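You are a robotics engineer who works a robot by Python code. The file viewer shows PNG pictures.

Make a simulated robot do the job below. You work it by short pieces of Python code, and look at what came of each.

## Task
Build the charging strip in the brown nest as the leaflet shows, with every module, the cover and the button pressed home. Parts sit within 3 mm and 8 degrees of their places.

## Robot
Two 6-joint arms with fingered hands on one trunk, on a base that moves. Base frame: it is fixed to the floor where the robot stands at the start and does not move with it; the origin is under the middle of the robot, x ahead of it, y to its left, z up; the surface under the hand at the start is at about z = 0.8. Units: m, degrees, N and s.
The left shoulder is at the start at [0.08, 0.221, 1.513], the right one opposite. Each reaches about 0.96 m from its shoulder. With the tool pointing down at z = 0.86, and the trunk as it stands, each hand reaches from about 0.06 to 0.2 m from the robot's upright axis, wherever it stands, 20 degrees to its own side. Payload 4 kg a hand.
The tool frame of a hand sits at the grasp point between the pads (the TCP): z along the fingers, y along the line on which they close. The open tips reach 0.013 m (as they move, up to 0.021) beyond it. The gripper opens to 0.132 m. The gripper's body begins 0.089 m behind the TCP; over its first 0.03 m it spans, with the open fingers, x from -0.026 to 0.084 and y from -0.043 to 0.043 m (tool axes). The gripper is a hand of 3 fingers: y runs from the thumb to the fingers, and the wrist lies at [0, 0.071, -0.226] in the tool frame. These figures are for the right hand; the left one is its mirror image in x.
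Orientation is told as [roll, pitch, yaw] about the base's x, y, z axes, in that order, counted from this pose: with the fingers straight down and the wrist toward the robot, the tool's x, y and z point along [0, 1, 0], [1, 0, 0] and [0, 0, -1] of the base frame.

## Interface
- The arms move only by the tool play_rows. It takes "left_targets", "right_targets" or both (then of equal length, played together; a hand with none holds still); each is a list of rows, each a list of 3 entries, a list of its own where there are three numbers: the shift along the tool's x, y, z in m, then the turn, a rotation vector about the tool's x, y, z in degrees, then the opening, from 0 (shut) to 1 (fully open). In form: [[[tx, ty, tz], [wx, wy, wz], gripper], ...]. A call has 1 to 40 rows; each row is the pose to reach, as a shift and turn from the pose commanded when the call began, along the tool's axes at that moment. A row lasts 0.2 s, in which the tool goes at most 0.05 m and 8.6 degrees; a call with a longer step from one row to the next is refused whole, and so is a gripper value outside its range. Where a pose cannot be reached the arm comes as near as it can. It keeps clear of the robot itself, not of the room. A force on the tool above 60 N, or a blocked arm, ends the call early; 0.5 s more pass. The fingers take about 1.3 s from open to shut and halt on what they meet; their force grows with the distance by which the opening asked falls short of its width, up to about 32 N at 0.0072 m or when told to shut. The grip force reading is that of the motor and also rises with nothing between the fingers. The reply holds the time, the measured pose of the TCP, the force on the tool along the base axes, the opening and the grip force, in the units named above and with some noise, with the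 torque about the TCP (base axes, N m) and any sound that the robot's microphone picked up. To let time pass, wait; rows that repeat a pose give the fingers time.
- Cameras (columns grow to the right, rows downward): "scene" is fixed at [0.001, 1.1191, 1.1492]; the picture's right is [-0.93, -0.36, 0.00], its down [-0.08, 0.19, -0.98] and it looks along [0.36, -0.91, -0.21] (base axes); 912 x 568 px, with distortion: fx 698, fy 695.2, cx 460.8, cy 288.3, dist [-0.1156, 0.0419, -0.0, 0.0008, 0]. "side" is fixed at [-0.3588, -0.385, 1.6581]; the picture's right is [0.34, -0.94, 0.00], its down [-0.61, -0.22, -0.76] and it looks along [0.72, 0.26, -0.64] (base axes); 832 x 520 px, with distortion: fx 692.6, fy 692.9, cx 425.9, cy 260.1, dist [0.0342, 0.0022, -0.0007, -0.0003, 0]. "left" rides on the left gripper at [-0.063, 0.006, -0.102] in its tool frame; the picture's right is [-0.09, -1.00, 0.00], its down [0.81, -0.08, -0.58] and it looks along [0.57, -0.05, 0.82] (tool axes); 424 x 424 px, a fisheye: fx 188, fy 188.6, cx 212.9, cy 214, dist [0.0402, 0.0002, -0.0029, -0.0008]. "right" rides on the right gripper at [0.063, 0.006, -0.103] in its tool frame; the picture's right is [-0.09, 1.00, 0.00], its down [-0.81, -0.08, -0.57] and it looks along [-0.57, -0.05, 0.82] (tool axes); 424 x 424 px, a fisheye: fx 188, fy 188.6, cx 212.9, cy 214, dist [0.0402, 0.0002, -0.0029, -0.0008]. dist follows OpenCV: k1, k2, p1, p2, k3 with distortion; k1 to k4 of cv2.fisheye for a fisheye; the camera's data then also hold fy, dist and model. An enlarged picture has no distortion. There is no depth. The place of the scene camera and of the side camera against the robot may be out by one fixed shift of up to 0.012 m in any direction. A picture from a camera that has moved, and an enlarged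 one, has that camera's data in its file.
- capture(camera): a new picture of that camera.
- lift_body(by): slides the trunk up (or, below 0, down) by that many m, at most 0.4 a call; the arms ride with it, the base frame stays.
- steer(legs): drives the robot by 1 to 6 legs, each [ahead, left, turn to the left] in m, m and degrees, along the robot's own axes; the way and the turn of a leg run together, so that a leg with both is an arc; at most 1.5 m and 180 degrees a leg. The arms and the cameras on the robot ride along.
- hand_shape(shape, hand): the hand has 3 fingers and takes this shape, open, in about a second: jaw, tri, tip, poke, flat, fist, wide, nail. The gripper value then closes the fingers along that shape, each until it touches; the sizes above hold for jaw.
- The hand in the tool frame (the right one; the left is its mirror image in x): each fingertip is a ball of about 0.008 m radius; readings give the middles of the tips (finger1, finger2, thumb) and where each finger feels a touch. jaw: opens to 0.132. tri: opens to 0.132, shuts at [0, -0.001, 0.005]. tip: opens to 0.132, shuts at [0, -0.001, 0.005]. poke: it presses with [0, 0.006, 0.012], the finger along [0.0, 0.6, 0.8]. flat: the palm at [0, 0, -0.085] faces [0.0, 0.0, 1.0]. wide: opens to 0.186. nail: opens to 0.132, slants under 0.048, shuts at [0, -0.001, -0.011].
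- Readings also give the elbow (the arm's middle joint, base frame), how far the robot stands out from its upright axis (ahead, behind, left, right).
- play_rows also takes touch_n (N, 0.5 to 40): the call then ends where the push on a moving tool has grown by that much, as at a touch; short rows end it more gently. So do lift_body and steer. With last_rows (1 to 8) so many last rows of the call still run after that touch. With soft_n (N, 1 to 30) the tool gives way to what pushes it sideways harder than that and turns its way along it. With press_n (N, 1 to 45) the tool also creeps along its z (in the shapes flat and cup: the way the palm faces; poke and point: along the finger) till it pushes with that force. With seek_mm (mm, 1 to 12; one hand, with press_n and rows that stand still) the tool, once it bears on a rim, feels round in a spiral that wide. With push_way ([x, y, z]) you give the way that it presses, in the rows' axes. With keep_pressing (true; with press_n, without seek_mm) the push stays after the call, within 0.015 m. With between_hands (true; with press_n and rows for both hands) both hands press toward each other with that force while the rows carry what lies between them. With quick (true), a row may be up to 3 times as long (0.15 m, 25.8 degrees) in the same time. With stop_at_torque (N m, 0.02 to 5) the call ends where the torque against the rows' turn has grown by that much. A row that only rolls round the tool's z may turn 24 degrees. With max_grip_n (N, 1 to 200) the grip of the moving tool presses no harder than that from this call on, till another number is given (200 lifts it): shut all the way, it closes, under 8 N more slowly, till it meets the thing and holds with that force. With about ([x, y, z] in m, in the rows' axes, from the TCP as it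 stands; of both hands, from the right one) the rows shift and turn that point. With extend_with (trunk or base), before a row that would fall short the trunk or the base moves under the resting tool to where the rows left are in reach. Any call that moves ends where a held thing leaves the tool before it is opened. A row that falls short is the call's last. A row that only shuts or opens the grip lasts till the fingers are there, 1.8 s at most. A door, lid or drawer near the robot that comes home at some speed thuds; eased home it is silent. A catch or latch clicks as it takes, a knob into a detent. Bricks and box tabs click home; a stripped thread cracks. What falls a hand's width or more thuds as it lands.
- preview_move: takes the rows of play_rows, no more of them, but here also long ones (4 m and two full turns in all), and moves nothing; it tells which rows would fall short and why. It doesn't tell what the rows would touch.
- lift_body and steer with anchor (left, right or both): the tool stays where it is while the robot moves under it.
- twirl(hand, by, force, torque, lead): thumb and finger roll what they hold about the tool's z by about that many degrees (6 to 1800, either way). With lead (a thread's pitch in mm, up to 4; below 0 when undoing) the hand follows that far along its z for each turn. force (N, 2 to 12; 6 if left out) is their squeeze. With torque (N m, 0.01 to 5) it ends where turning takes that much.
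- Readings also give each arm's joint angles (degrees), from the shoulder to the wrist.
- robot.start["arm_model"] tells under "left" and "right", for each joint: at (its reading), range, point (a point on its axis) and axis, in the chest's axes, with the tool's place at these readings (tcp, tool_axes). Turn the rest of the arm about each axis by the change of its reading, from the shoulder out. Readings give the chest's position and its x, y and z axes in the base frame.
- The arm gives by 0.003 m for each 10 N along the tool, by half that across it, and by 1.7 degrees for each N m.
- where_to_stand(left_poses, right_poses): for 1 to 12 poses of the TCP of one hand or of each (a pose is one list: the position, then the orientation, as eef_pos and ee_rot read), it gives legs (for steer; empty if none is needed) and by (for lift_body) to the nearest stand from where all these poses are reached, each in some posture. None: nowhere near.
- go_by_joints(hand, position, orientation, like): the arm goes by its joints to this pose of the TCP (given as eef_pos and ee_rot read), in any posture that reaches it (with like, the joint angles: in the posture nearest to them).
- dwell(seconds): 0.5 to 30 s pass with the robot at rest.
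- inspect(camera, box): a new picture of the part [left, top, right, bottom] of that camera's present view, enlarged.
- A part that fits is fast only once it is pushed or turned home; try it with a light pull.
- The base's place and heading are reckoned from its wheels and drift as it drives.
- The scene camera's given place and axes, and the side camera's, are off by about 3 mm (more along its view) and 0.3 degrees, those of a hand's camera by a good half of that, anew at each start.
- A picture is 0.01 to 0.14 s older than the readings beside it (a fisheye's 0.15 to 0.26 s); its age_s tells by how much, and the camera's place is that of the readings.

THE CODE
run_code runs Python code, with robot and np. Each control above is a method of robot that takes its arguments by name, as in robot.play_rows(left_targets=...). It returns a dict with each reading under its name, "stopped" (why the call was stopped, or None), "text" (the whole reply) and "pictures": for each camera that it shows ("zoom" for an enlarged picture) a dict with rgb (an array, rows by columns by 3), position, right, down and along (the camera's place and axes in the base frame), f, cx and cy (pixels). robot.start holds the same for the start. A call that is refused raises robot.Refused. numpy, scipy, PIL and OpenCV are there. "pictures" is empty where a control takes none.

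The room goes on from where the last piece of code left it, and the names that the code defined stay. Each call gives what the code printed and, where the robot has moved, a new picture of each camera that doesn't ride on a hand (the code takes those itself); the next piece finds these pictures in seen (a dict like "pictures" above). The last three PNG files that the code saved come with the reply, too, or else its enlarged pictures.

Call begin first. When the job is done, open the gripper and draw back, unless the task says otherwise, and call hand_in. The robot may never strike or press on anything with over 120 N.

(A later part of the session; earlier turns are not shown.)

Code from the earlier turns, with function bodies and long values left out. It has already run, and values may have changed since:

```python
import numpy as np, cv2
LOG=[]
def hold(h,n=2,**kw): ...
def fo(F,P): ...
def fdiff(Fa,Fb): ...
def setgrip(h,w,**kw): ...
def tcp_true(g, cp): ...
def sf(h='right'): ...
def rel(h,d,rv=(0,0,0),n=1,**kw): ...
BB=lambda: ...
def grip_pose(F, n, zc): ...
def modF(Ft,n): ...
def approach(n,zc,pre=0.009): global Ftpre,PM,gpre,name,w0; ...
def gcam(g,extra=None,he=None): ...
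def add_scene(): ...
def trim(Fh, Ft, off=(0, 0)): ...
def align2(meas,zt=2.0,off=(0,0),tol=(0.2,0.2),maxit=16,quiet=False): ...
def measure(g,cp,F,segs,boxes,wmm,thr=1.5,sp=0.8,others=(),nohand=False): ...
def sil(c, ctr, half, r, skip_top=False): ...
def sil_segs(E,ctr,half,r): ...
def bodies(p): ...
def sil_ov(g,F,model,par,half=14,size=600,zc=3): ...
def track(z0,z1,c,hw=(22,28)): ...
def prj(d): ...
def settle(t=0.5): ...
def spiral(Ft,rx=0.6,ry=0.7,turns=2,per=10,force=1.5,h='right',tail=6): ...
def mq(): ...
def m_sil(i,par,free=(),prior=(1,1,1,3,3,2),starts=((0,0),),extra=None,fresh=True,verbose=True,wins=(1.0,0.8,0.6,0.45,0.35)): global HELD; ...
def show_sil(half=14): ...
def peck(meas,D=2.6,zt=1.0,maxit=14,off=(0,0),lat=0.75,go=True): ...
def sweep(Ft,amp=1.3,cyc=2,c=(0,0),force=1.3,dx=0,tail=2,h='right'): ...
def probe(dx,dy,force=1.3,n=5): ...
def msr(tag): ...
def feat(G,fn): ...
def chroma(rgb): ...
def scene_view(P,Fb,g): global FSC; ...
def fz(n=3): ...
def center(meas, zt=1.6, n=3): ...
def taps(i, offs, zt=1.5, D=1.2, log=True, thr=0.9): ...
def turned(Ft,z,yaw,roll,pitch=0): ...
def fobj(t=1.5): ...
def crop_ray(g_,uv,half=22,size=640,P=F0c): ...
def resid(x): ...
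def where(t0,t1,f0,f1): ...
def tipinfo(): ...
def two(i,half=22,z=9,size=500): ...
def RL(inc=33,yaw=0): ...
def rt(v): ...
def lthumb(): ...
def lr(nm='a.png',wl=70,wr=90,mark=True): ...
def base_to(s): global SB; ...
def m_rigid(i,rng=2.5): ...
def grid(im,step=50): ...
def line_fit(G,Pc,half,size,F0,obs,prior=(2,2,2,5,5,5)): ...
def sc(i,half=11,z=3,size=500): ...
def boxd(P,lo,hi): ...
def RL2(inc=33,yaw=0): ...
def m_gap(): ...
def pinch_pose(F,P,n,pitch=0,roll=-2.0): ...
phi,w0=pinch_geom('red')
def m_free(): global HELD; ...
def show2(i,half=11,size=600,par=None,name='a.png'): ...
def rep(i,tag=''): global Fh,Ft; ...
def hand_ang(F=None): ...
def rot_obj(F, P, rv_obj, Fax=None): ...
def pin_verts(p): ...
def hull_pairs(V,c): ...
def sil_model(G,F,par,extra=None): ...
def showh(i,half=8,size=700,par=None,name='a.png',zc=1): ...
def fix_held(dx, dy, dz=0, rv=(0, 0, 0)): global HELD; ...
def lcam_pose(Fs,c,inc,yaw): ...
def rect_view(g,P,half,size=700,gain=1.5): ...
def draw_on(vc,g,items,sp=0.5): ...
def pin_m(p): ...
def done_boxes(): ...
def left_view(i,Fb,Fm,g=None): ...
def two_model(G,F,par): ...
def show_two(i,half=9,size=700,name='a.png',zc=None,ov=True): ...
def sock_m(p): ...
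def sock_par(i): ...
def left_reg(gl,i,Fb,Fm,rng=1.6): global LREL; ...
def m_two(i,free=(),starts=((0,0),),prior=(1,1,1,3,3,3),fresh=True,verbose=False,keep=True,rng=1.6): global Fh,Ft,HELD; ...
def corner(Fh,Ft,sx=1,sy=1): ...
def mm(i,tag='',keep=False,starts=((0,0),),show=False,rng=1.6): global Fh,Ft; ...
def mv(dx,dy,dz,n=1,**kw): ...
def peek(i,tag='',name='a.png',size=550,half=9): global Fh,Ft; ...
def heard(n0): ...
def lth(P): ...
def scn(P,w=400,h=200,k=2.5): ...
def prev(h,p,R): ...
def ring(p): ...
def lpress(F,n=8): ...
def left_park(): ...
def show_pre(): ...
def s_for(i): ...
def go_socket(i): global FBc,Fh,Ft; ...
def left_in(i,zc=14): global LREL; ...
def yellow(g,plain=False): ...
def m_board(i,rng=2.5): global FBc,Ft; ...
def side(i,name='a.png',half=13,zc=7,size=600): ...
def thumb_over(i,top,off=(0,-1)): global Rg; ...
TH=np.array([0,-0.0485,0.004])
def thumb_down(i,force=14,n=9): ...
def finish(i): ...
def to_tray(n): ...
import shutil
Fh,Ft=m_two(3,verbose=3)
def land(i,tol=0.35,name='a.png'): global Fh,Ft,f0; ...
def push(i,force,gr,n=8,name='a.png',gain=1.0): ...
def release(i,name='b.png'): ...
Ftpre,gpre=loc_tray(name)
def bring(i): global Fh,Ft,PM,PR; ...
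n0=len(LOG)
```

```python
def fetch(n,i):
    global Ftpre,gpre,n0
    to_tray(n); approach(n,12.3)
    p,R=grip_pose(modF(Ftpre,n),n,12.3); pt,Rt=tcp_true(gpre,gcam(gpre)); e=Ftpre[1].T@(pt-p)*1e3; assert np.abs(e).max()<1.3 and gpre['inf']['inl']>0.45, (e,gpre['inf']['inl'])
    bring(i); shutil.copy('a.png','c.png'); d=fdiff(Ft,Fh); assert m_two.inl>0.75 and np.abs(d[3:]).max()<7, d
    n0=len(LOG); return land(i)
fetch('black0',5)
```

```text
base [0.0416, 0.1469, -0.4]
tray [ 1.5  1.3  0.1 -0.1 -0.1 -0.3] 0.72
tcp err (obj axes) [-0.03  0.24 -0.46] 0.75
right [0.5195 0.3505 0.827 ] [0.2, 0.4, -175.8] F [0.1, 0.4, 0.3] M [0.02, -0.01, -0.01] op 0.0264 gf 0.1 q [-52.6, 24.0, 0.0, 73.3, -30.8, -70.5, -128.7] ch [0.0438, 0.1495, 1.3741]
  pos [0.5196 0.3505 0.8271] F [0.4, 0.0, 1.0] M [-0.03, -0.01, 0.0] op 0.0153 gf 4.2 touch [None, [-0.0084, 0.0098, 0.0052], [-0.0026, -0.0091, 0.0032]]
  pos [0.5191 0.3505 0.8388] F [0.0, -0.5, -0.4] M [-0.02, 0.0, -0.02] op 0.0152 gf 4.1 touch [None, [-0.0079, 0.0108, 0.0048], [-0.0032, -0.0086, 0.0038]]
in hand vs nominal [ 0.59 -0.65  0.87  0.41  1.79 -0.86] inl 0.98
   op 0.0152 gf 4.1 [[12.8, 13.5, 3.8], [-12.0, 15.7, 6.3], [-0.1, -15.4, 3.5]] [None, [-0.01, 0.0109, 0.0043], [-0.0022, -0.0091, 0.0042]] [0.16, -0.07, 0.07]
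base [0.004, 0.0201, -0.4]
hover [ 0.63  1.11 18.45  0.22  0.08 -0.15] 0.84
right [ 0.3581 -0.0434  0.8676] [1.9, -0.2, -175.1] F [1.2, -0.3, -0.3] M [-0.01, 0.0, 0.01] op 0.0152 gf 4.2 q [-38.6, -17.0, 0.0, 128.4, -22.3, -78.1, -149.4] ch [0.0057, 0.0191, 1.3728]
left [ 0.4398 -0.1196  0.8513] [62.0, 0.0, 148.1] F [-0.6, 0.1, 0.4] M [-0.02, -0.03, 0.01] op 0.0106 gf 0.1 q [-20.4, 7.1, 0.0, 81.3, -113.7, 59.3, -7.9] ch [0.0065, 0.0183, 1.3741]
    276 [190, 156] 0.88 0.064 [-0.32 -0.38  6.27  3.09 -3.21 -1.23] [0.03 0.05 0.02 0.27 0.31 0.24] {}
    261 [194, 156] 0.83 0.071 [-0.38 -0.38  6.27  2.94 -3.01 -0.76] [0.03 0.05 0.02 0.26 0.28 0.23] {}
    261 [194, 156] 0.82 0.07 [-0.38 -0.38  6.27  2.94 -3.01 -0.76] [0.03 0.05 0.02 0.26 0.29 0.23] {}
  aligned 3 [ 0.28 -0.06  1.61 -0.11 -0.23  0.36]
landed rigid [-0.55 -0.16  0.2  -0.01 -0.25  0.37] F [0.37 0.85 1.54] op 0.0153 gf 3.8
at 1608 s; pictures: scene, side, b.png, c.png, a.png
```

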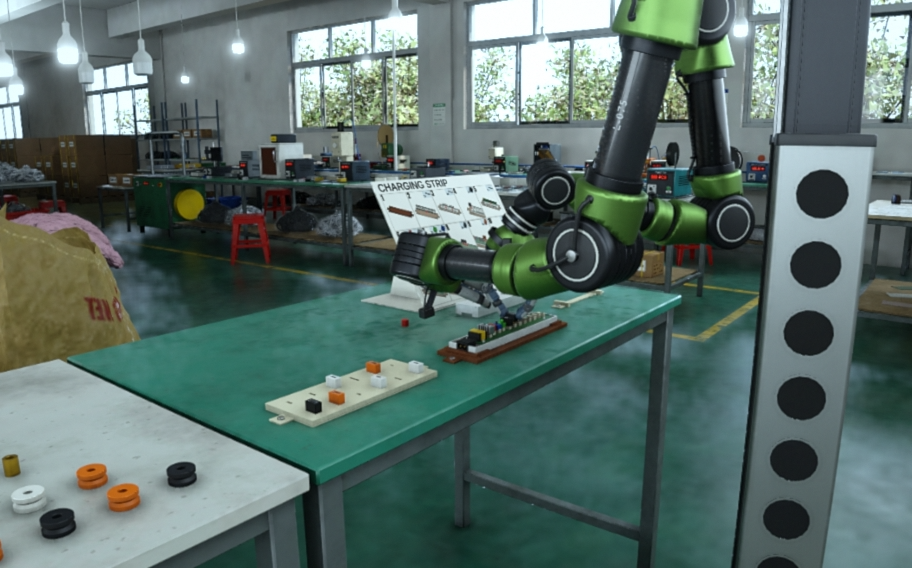

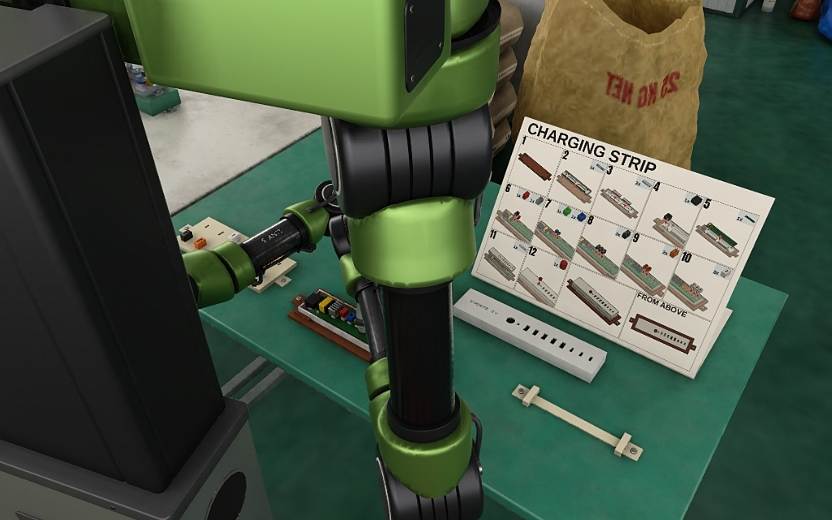

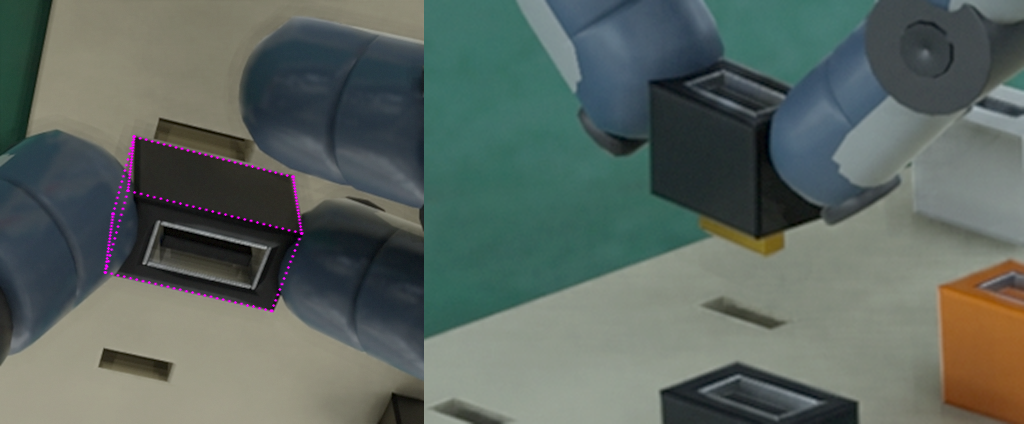

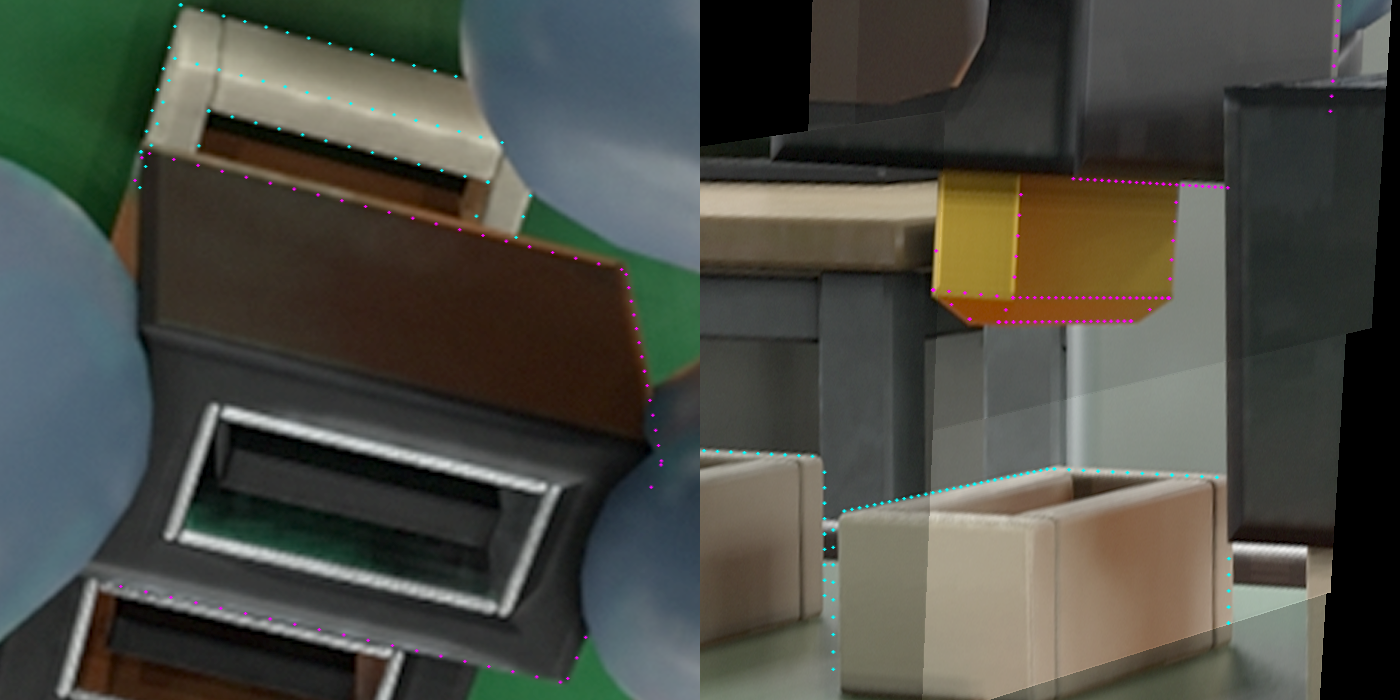

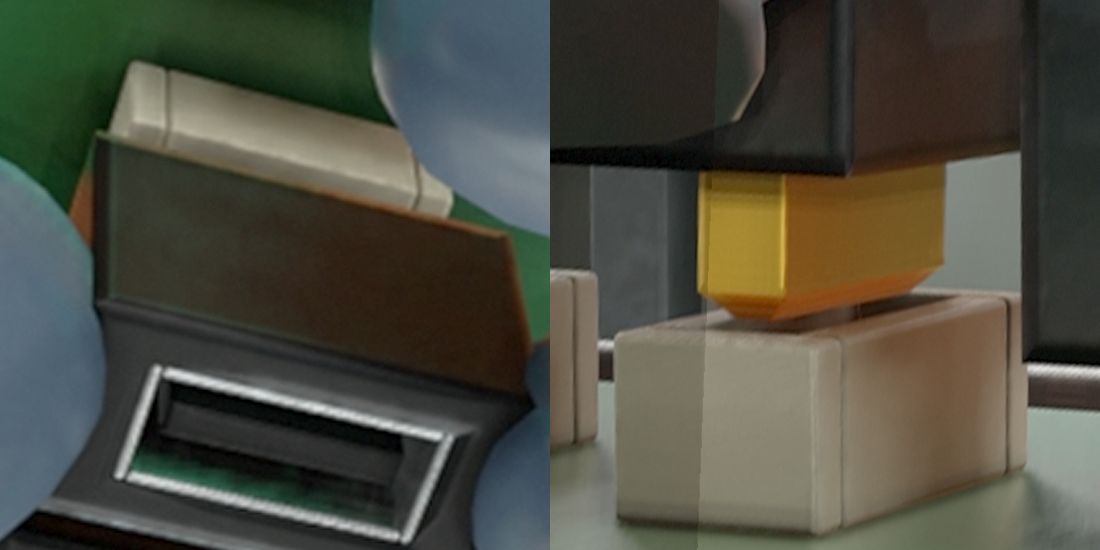

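```python
push(5,7,8,gain=1.2,name='b.png'); push(5,8.5,9,n=5,gain=0.7); print(heard(n0))
```

```text
7N rigid [ 0.42  0.34 -2.6  -0.16 -0.06  0.35] F [ 0.09 -0.38  6.02] op 0.0136 gf 8.3
   op 0.0136 gf 8.3 [[12.2, 10.1, 2.8], [-11.8, 16.1, 5.6], [0.3, -13.7, 3.5]] [None, [-0.0091, 0.0111, 0.0046], [-0.003, -0.0077, 0.004]] [-0.41, 0.04, 6.02]
8.5N rigid [-0.24  0.3  -4.33 -0.02 -0.06  0.31] F [0.51 0.86 7.96] op 0.0152 gf 8.9
   op 0.0152 gf 8.9 [[12.4, 8.9, 2.0], [-12.7, 15.1, 5.0], [-0.8, -14.0, 3.2]] [None, [-0.0091, 0.0106, 0.0036], [-0.003, -0.0089, 0.0043]] [0.66, -0.71, 7.96]
[]
at 1617 s; pictures: scene, side, b.png, a.png
```

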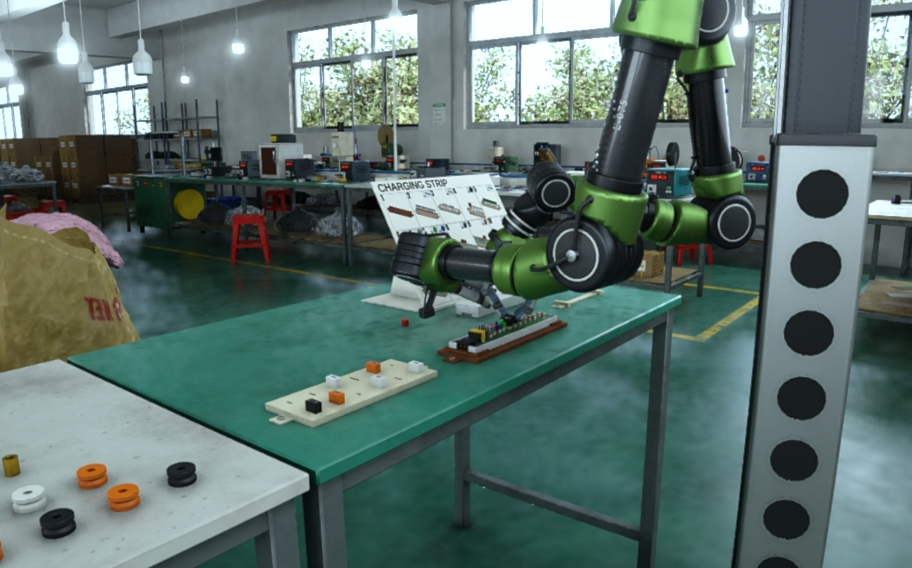

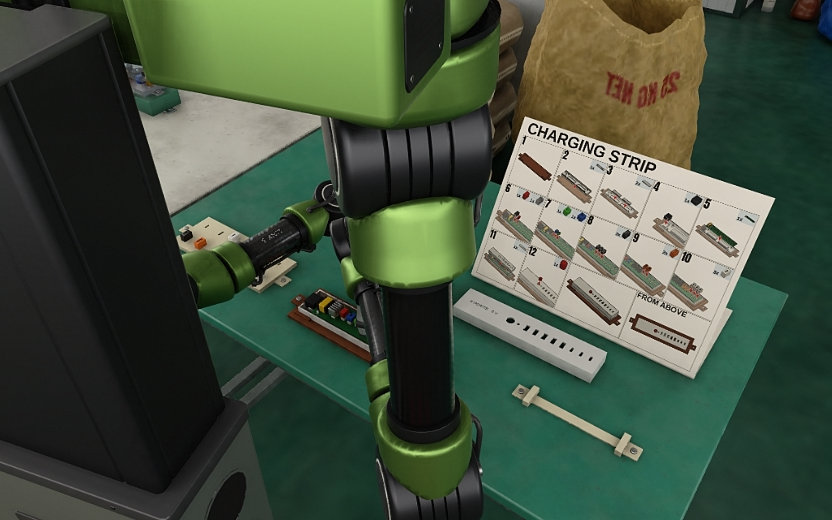

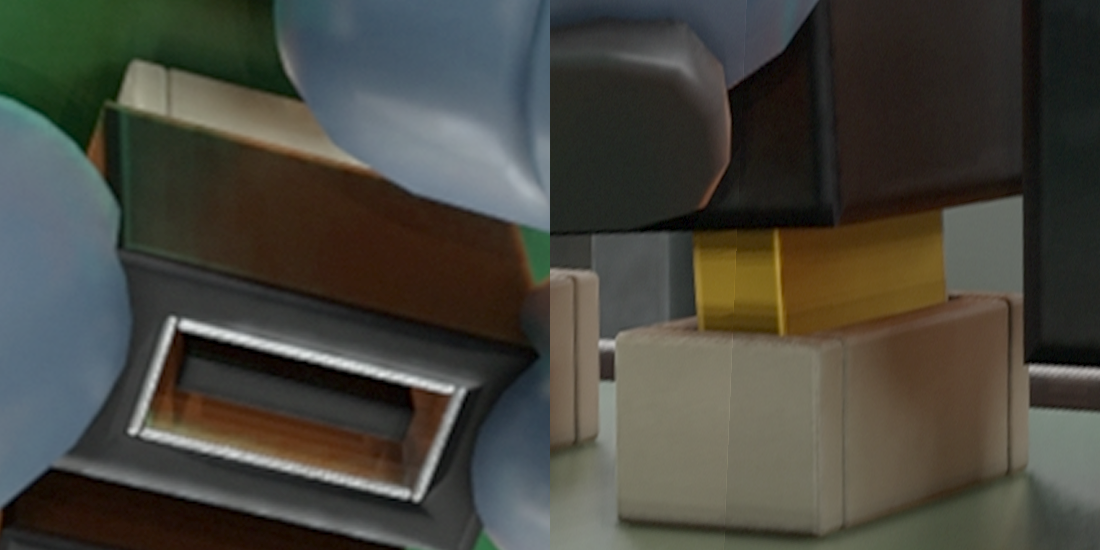

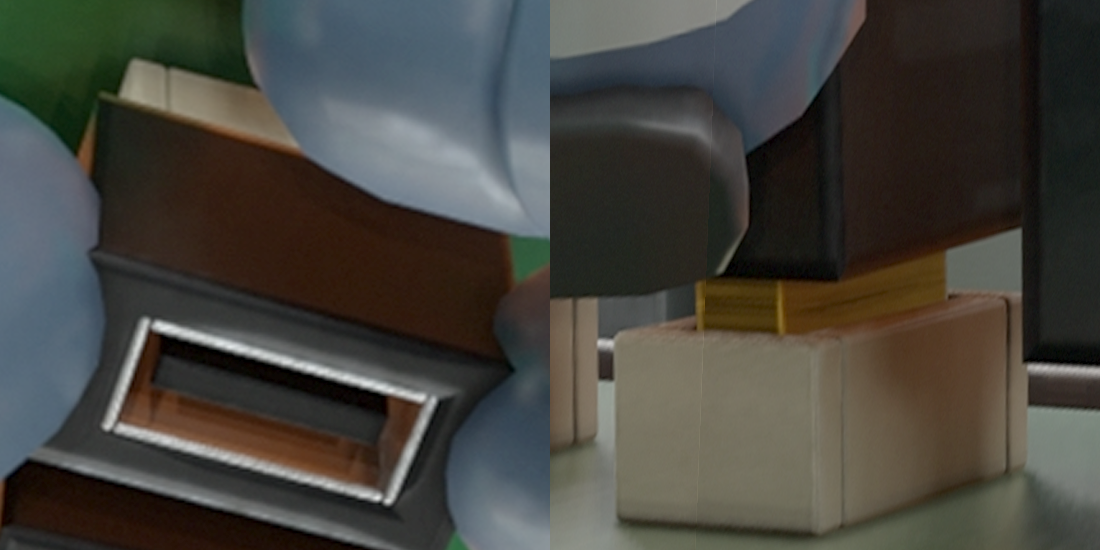

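```python
def release(i,name='b.png'):
    mv(0,-0.2,2.3,n=2); hold('right',3,max_grip_n=4); setgrip('right',w0+0.008,max_grip_n=200); peek(i,'open',name)
def seat(i):
    release(i,'c.png'); print(heard(n0)); thumb_over(i,15.5,off=(0,-0.5)); side(i,half=16,zc=10); thumb_down(i,15); h_=heard(n0); print(h_)
    if 'snap' in h_: finish(i)
seat(5)
```

```text
open rigid [-0.06  0.03 -4.67 -0.11 -0.2   0.36] F [-0.07  0.25 -0.  ] op 0.0267 gf 0.1
[]
thumb at [ 0.4 -0.9 29.1] inl 0.87 [ -53.  -18.    0.  128.  -37.  -92. -119.]
STOPPED: stopped in row 6 (right hand): the force on the tool changed by as much as was asked; the commanded pose now lies on the row's line, as far along as the tool go
sank 3.3 F [1.9, -2.4, 15.1] []
[]
at 1633 s; pictures: scene, side, c.png, a.png
```

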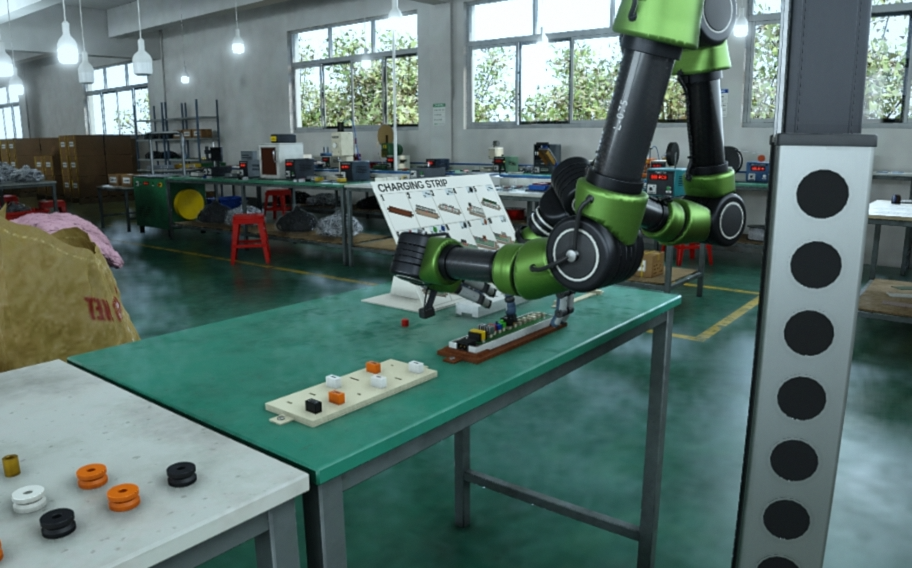

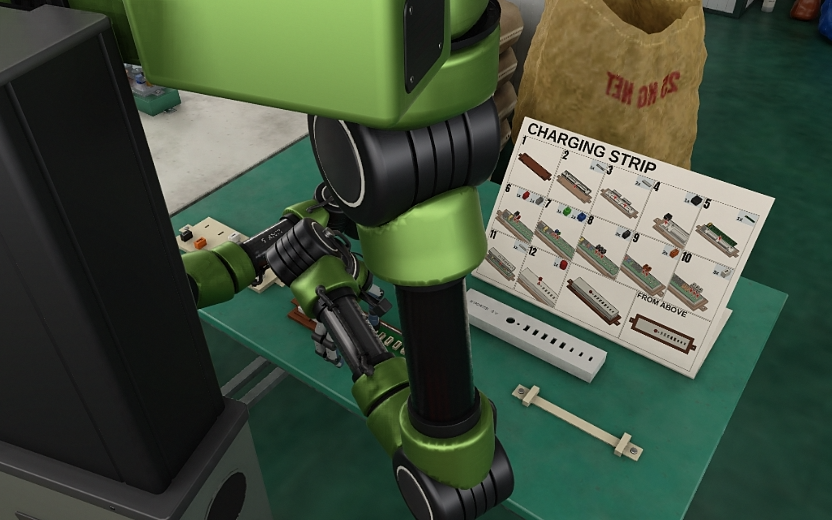

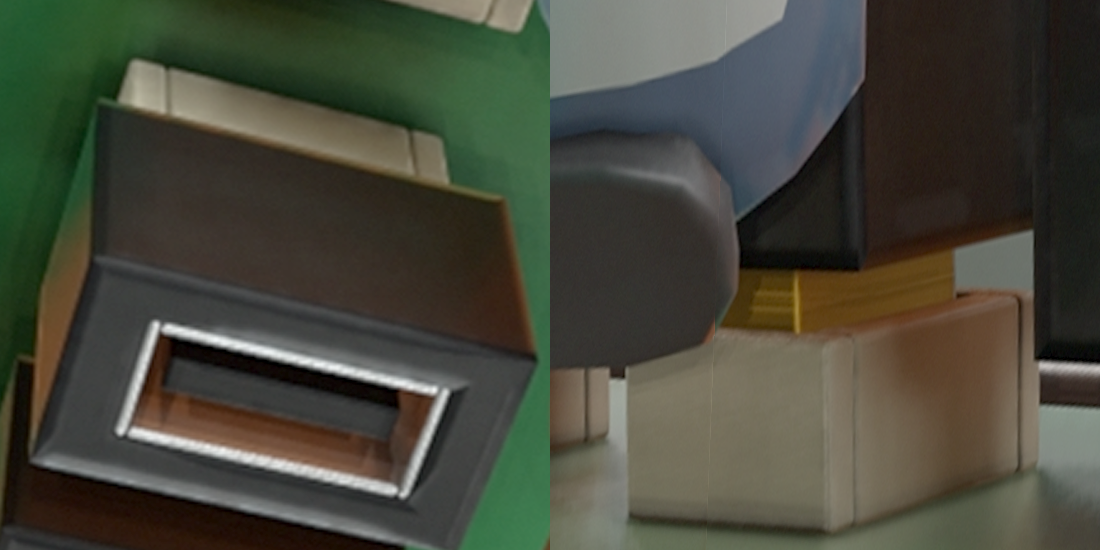

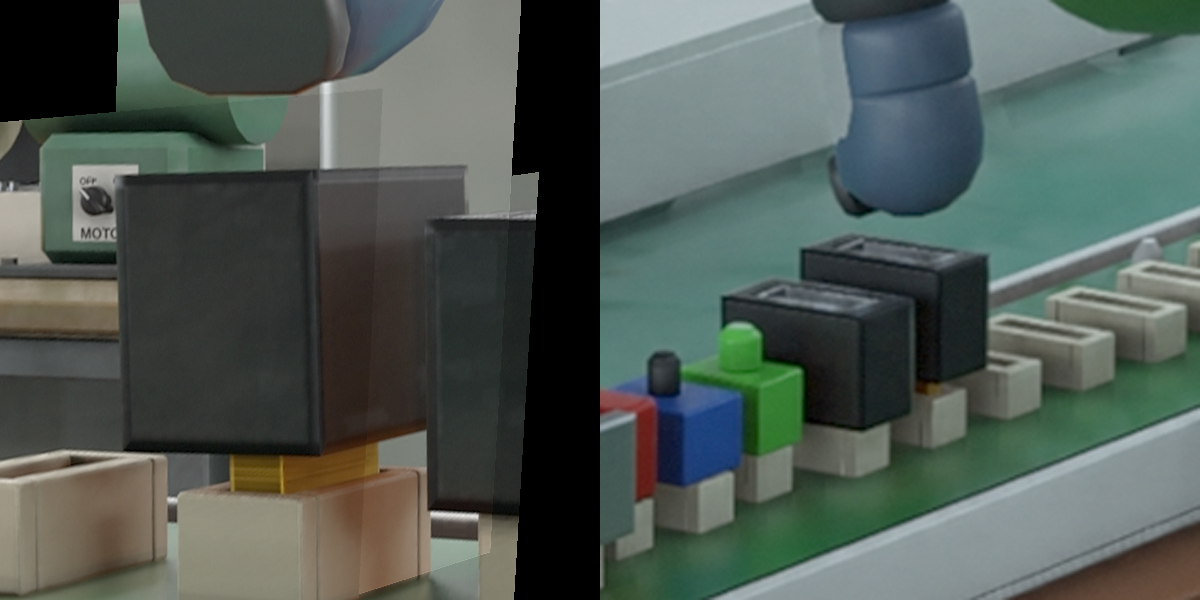

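```python
side(5,half=14,zc=8); tipinfo(); sf()
```

```text
op 0.0796 gf 0.1 [[11.7, 48.0, 4.5], [-12.2, 46.3, 4.8], [0.5, -49.9, 3.8]] [None, None, [-0.0002, -0.0537, 0.0117]] [0.92, -0.95, 12.36]
  pos [ 0.3092 -0.0237  0.8541] F [1.9, -2.4, 15.1] M [-0.27, -0.78, -0.07] op 0.0796 gf 0.1 touch [None, None, [-0.0002, -0.0537, 0.0117]]
at 1633 s; pictures: a.png
```

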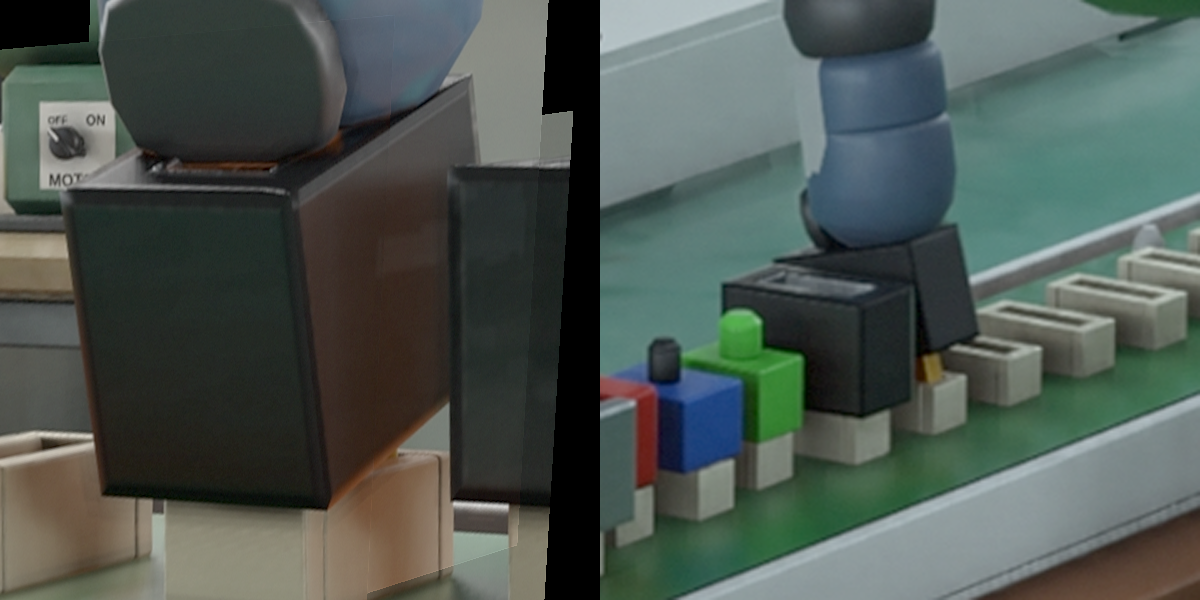

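```python
rel('right',[0,0,0.006],n=3); rel('right',[0,0,0.009],n=2); g=m_board(5); pt,Rt=tcp_true(g,gcam(g)); print('thumb at',fo(Ft,pt+Rt@TH).round(1)); side(5,half=16,zc=10)
```

```text
thumb at [ 0.3 -0.2 29.2]
at 1636 s; pictures: scene, side, a.png
```

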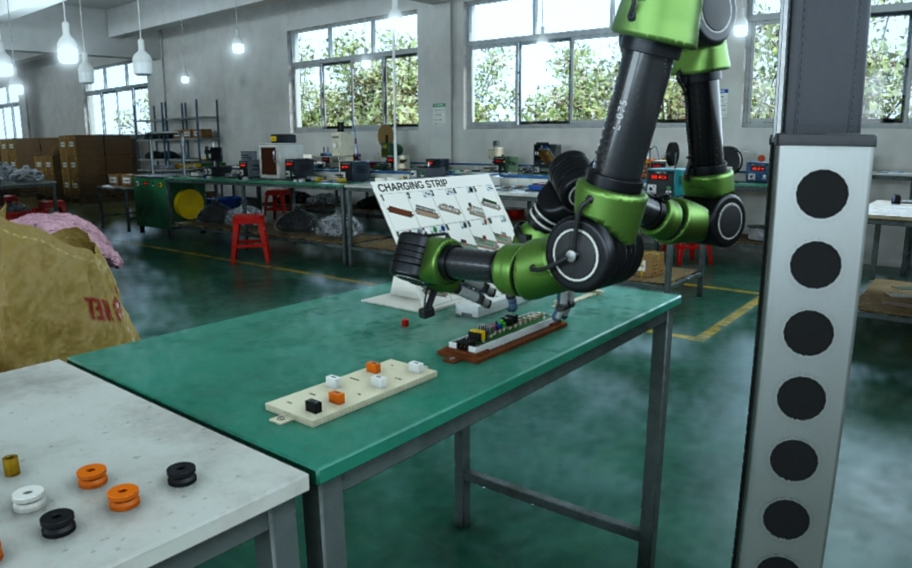

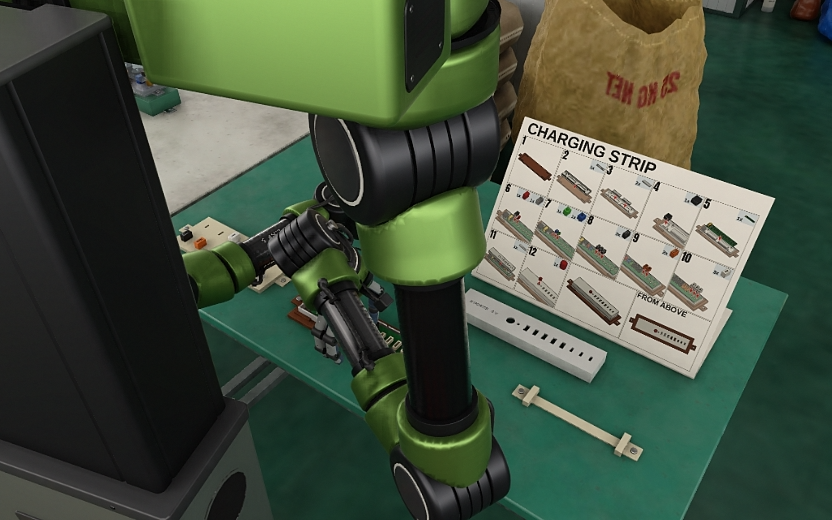

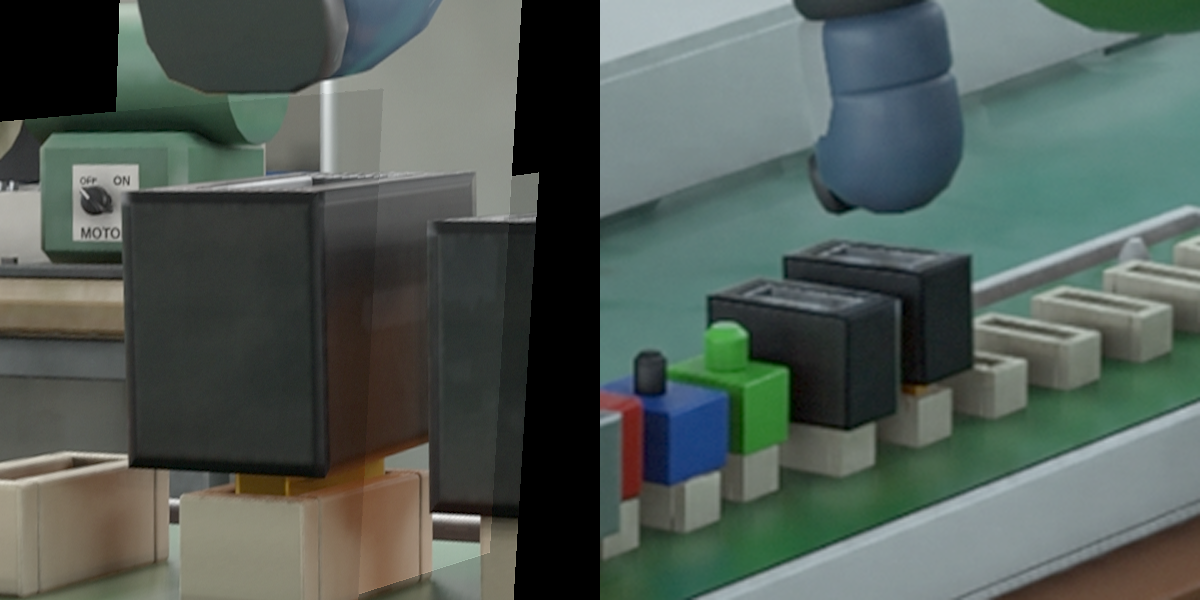

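```python
mv(-0.3,-7.0,0,n=2); h_=thumb_down(5,14); side(5,half=14,zc=8); tipinfo()
if 'snap' in h_: finish(5)
```

```text
STOPPED: stopped in row 6 (right hand): the force on the tool changed by as much as was asked; the commanded pose now lies on the row's line, as far along as the tool go
  >> heard: snap
sank 3.9 F [-2.3, -1.0, 13.8] ['snap']
   op 0.0791 gf 0.0 [[11.7, 48.0, 4.5], [-12.2, 46.3, 4.8], [0.3, -49.6, 4.0]] [None, None, [0.0012, -0.0536, 0.0144]] [-1.93, -0.97, 10.01]
at 1643 s; pictures: scene, side, a.png, b.png
```

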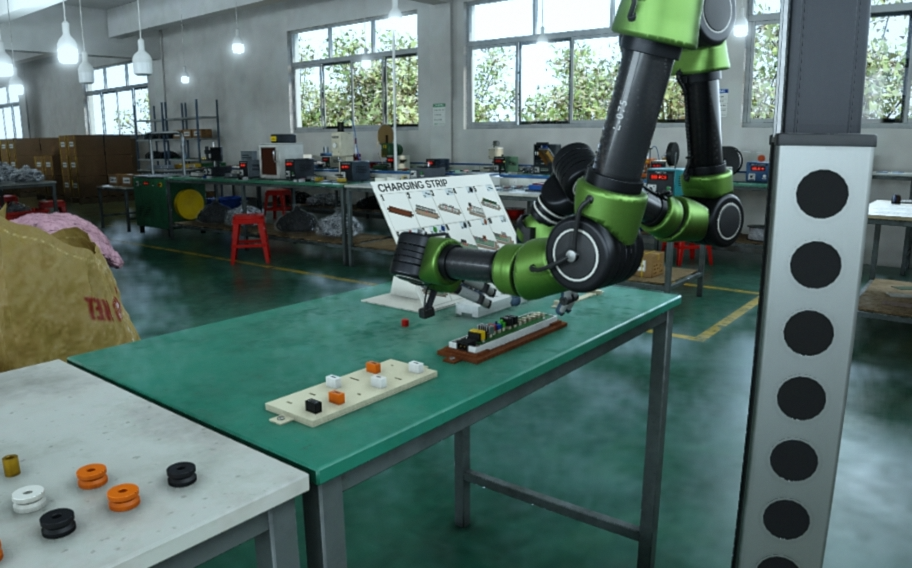

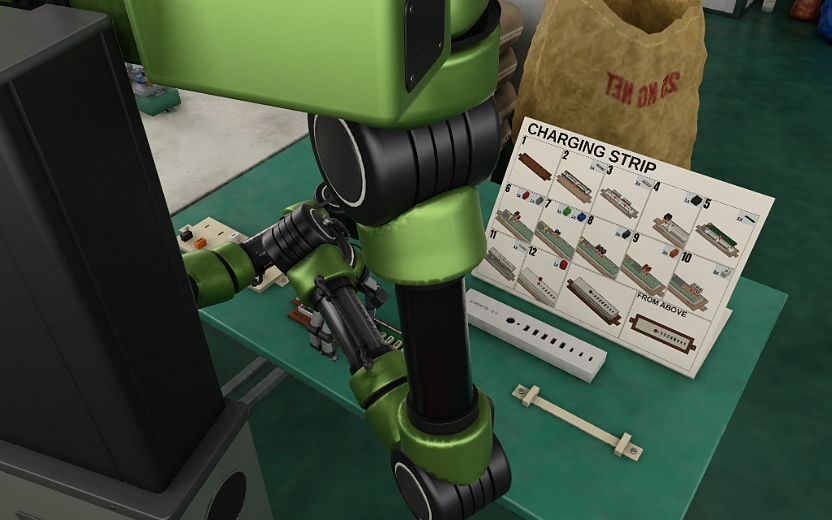

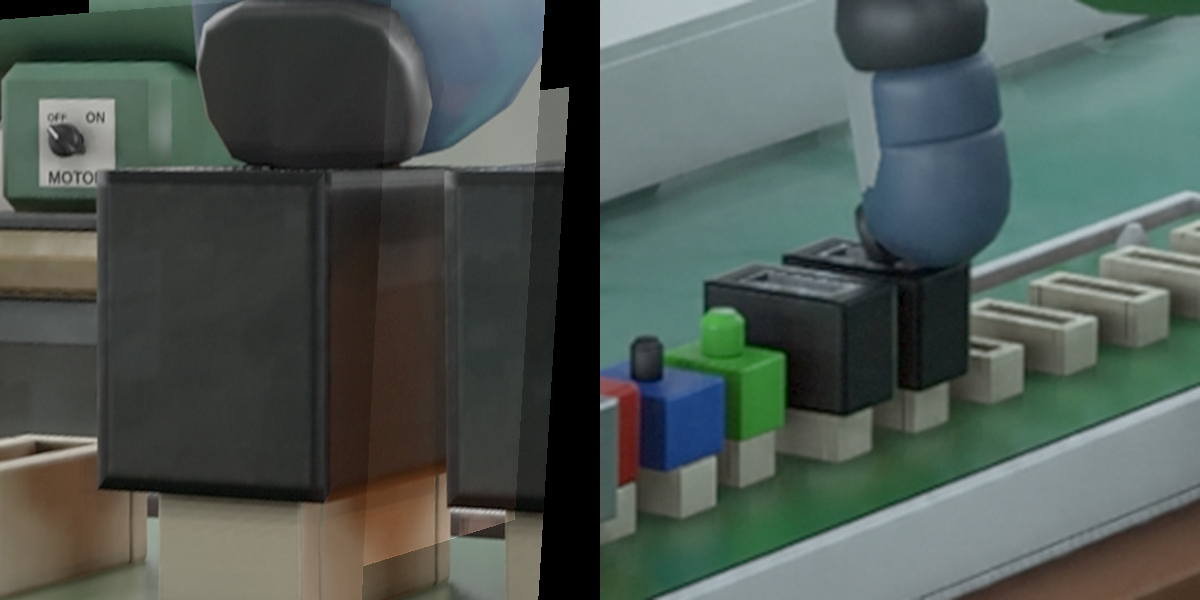

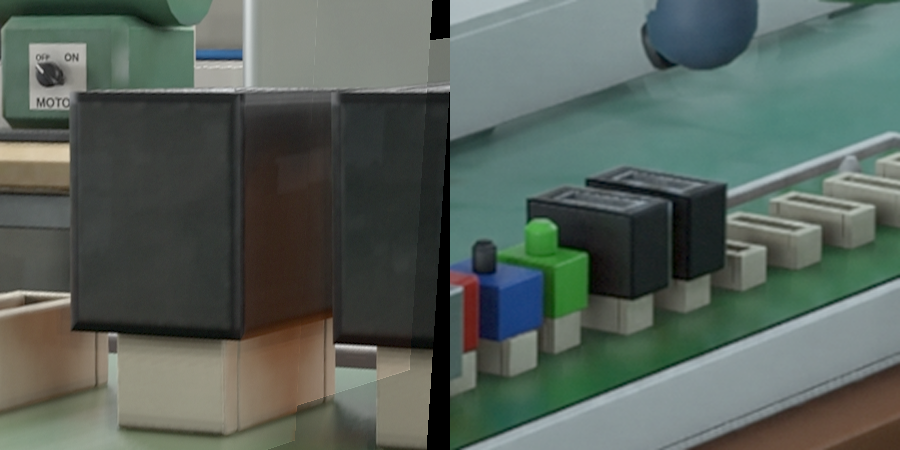

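```python
def seat(i):
    release(i,'c.png'); print(heard(n0)); thumb_over(i,15.5,off=(0,-6.3)); thumb_down(i,14); h_=heard(n0); print(h_); side(i,half=14,zc=8)
    if 'snap' in h_: finish(i)
fetch('black1',6)
```

```text
base [0.048, 0.1429, -0.3]
tray [ 1.2  2.4 -0.7  0.1  0.  -0.4] 0.78
tcp err (obj axes) [-0.17  0.41 -0.42] 0.83
right [0.4835 0.4042 0.8266] [0.2, 0.1, -175.8] F [-1.0, 0.6, -0.3] M [0.01, -0.04, -0.03] op 0.0291 gf 0.1 q [-59.0, 28.5, 0.0, 66.4, -33.4, -72.1, -121.5] ch [0.0451, 0.1455, 1.3741]
  pos [0.4835 0.4043 0.8267] F [0.1, 0.2, -0.2] M [0.0, -0.04, -0.03] op 0.0173 gf 3.9 touch [None, [-0.0091, 0.0104, 0.0042], [-0.003, -0.0088, 0.0031]]
  pos [0.4843 0.4041 0.8389] F [0.3, 0.1, 0.5] M [0.01, 0.01, 0.0] op 0.0173 gf 3.9 touch [None, [-0.0089, 0.0099, 0.0047], [-0.0036, -0.0092, 0.0038]]
in hand vs nominal [ 0.21 -0.52  0.17  0.25  1.07 -0.71] inl 0.97
   op 0.0173 gf 4.1 [[12.4, 14.0, 4.0], [-12.2, 15.6, 4.4], [0.4, -15.8, 3.5]] [None, [-0.0095, 0.0104, 0.0055], [-0.0036, -0.0093, 0.0045]] [-0.01, 0.14, -0.02]
base [-0.0009, 0.0136, -0.7]
hover [ 0.54 -0.31 19.03  0.18  0.11 -0.17] 0.84
right [ 0.3513 -0.059   0.8691] [1.3, -0.3, -175.2] F [0.0, 0.3, 1.2] M [-0.04, 0.02, 0.0] op 0.0176 gf 3.6 q [-36.3, -18.0, 0.0, 129.4, -20.6, -77.2, -151.1] ch [-0.0006, 0.0139, 1.3743]
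left [ 0.436  -0.1367  0.8505] [61.9, 0.2, 148.0] F [-0.2, 0.1, 0.7] M [-0.02, 0.0, -0.01] op 0.0106 gf 0.1 q [-21.5, 8.1, 0.0, 79.7, -113.5, 57.9, -8.1] ch [0.0008, 0.011, 1.3741]
    293 [187, 155] 0.89 0.03 [ 0.64  0.01  7.55  0.17 -0.69 -0.56] [0.02 0.04 0.02 0.24 0.22 0.22] {}
    282 [193, 152] 0.87 0.039 [ 0.61 -0.02  7.62  1.14 -2.9  -0.59] [0.03 0.04 0.02 0.23 0.28 0.3 ] {}
    281 [196, 141] 0.88 0.037 [ 0.59 -0.03  7.62  1.12 -2.87 -0.75] [0.03 0.04 0.02 0.24 0.28 0.31] {}
  aligned 4 [-0.26  0.18  1.19  0.24  0.05  0.08]
landed rigid [-0.65 -0.55 -0.44  0.29  0.02  0.15] F [-0.15  0.55  2.34] op 0.0168 gf 4.2
at 1703 s; pictures: scene, side, b.png, c.png, a.png
```

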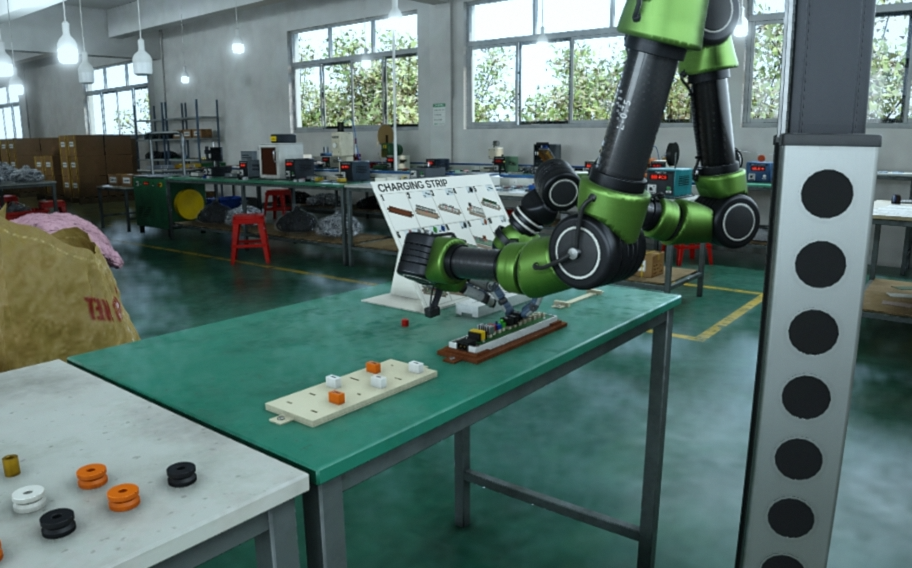

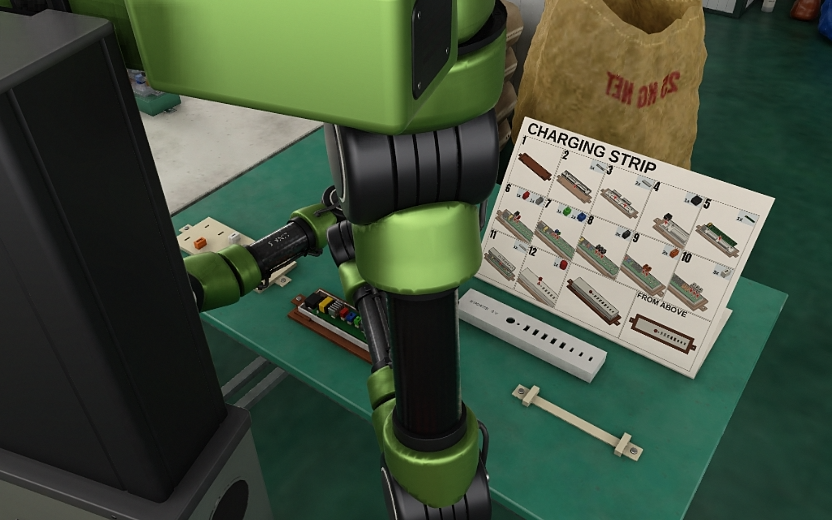

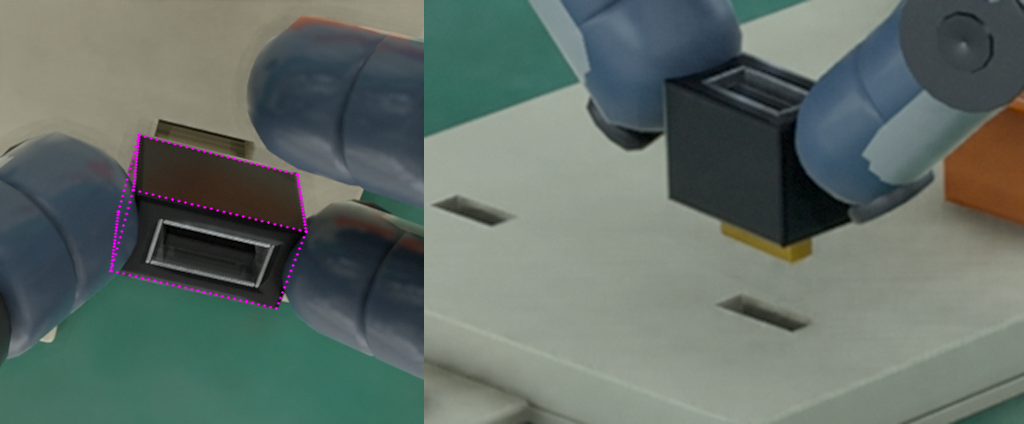

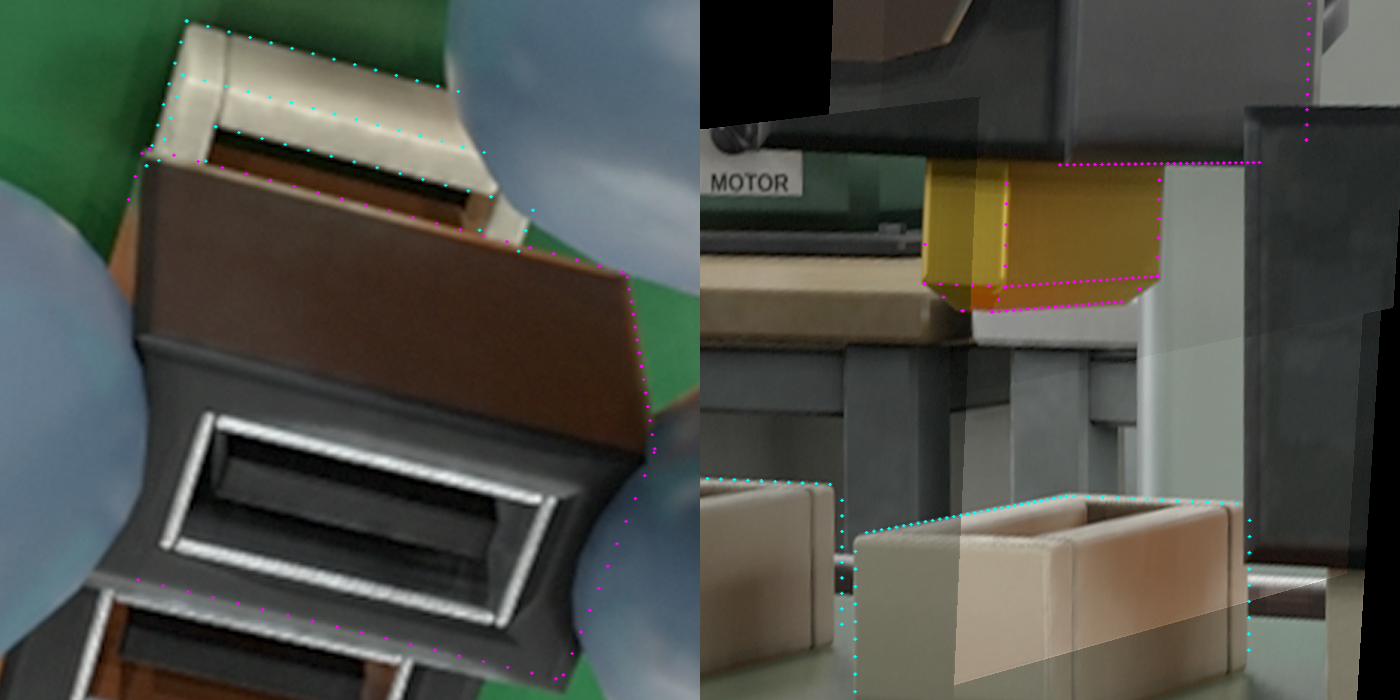

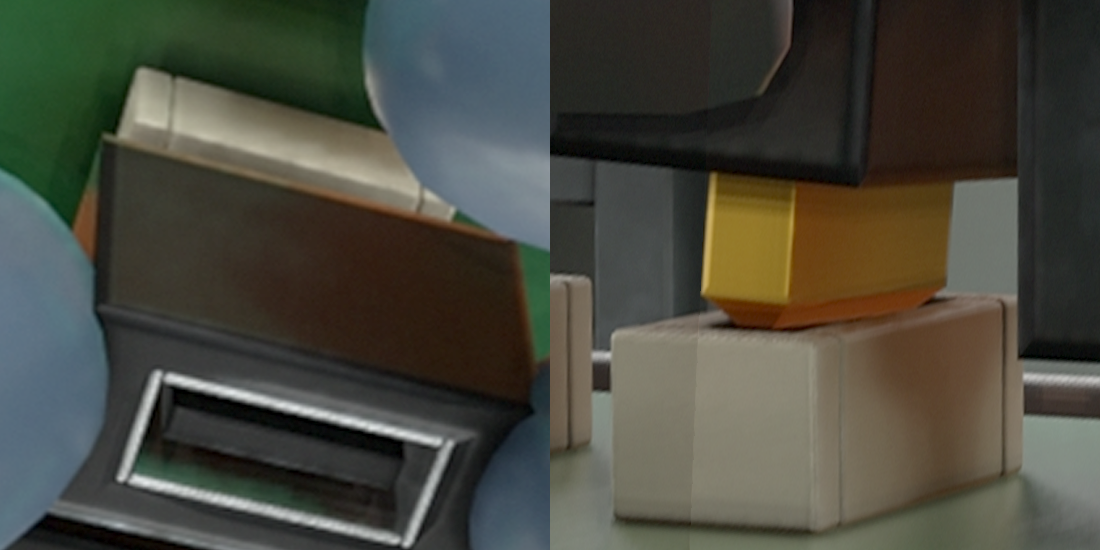

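```python
def push(i,force,gr,n=8,name='a.png',gain=1.0,off=(0,0)):
    d=fdiff(Ft,Fh); setgrip('right',w0-0.012,max_grip_n=gr); probe(off[0]-gain*d[0],off[1]-gain*d[1],force=force,n=n); peek(i,'%gN'%force,name)
push(6,7,8,off=(0.5,-0.1),name='b.png'); push(6,8.5,9,n=5,gain=0.7,off=(0.3,-0.1)); print(heard(n0))
```

```text
7N rigid [ 0.37  0.31 -2.47  0.32  0.18  0.08] F [-0.5   0.21  5.35] op 0.0166 gf 7.8
8.5N rigid [-0.11  0.23 -3.78  0.3   0.21  0.1 ] F [0.33 0.44 7.69] op 0.0152 gf 8.9
[]
at 1712 s; pictures: scene, side, b.png, a.png
```

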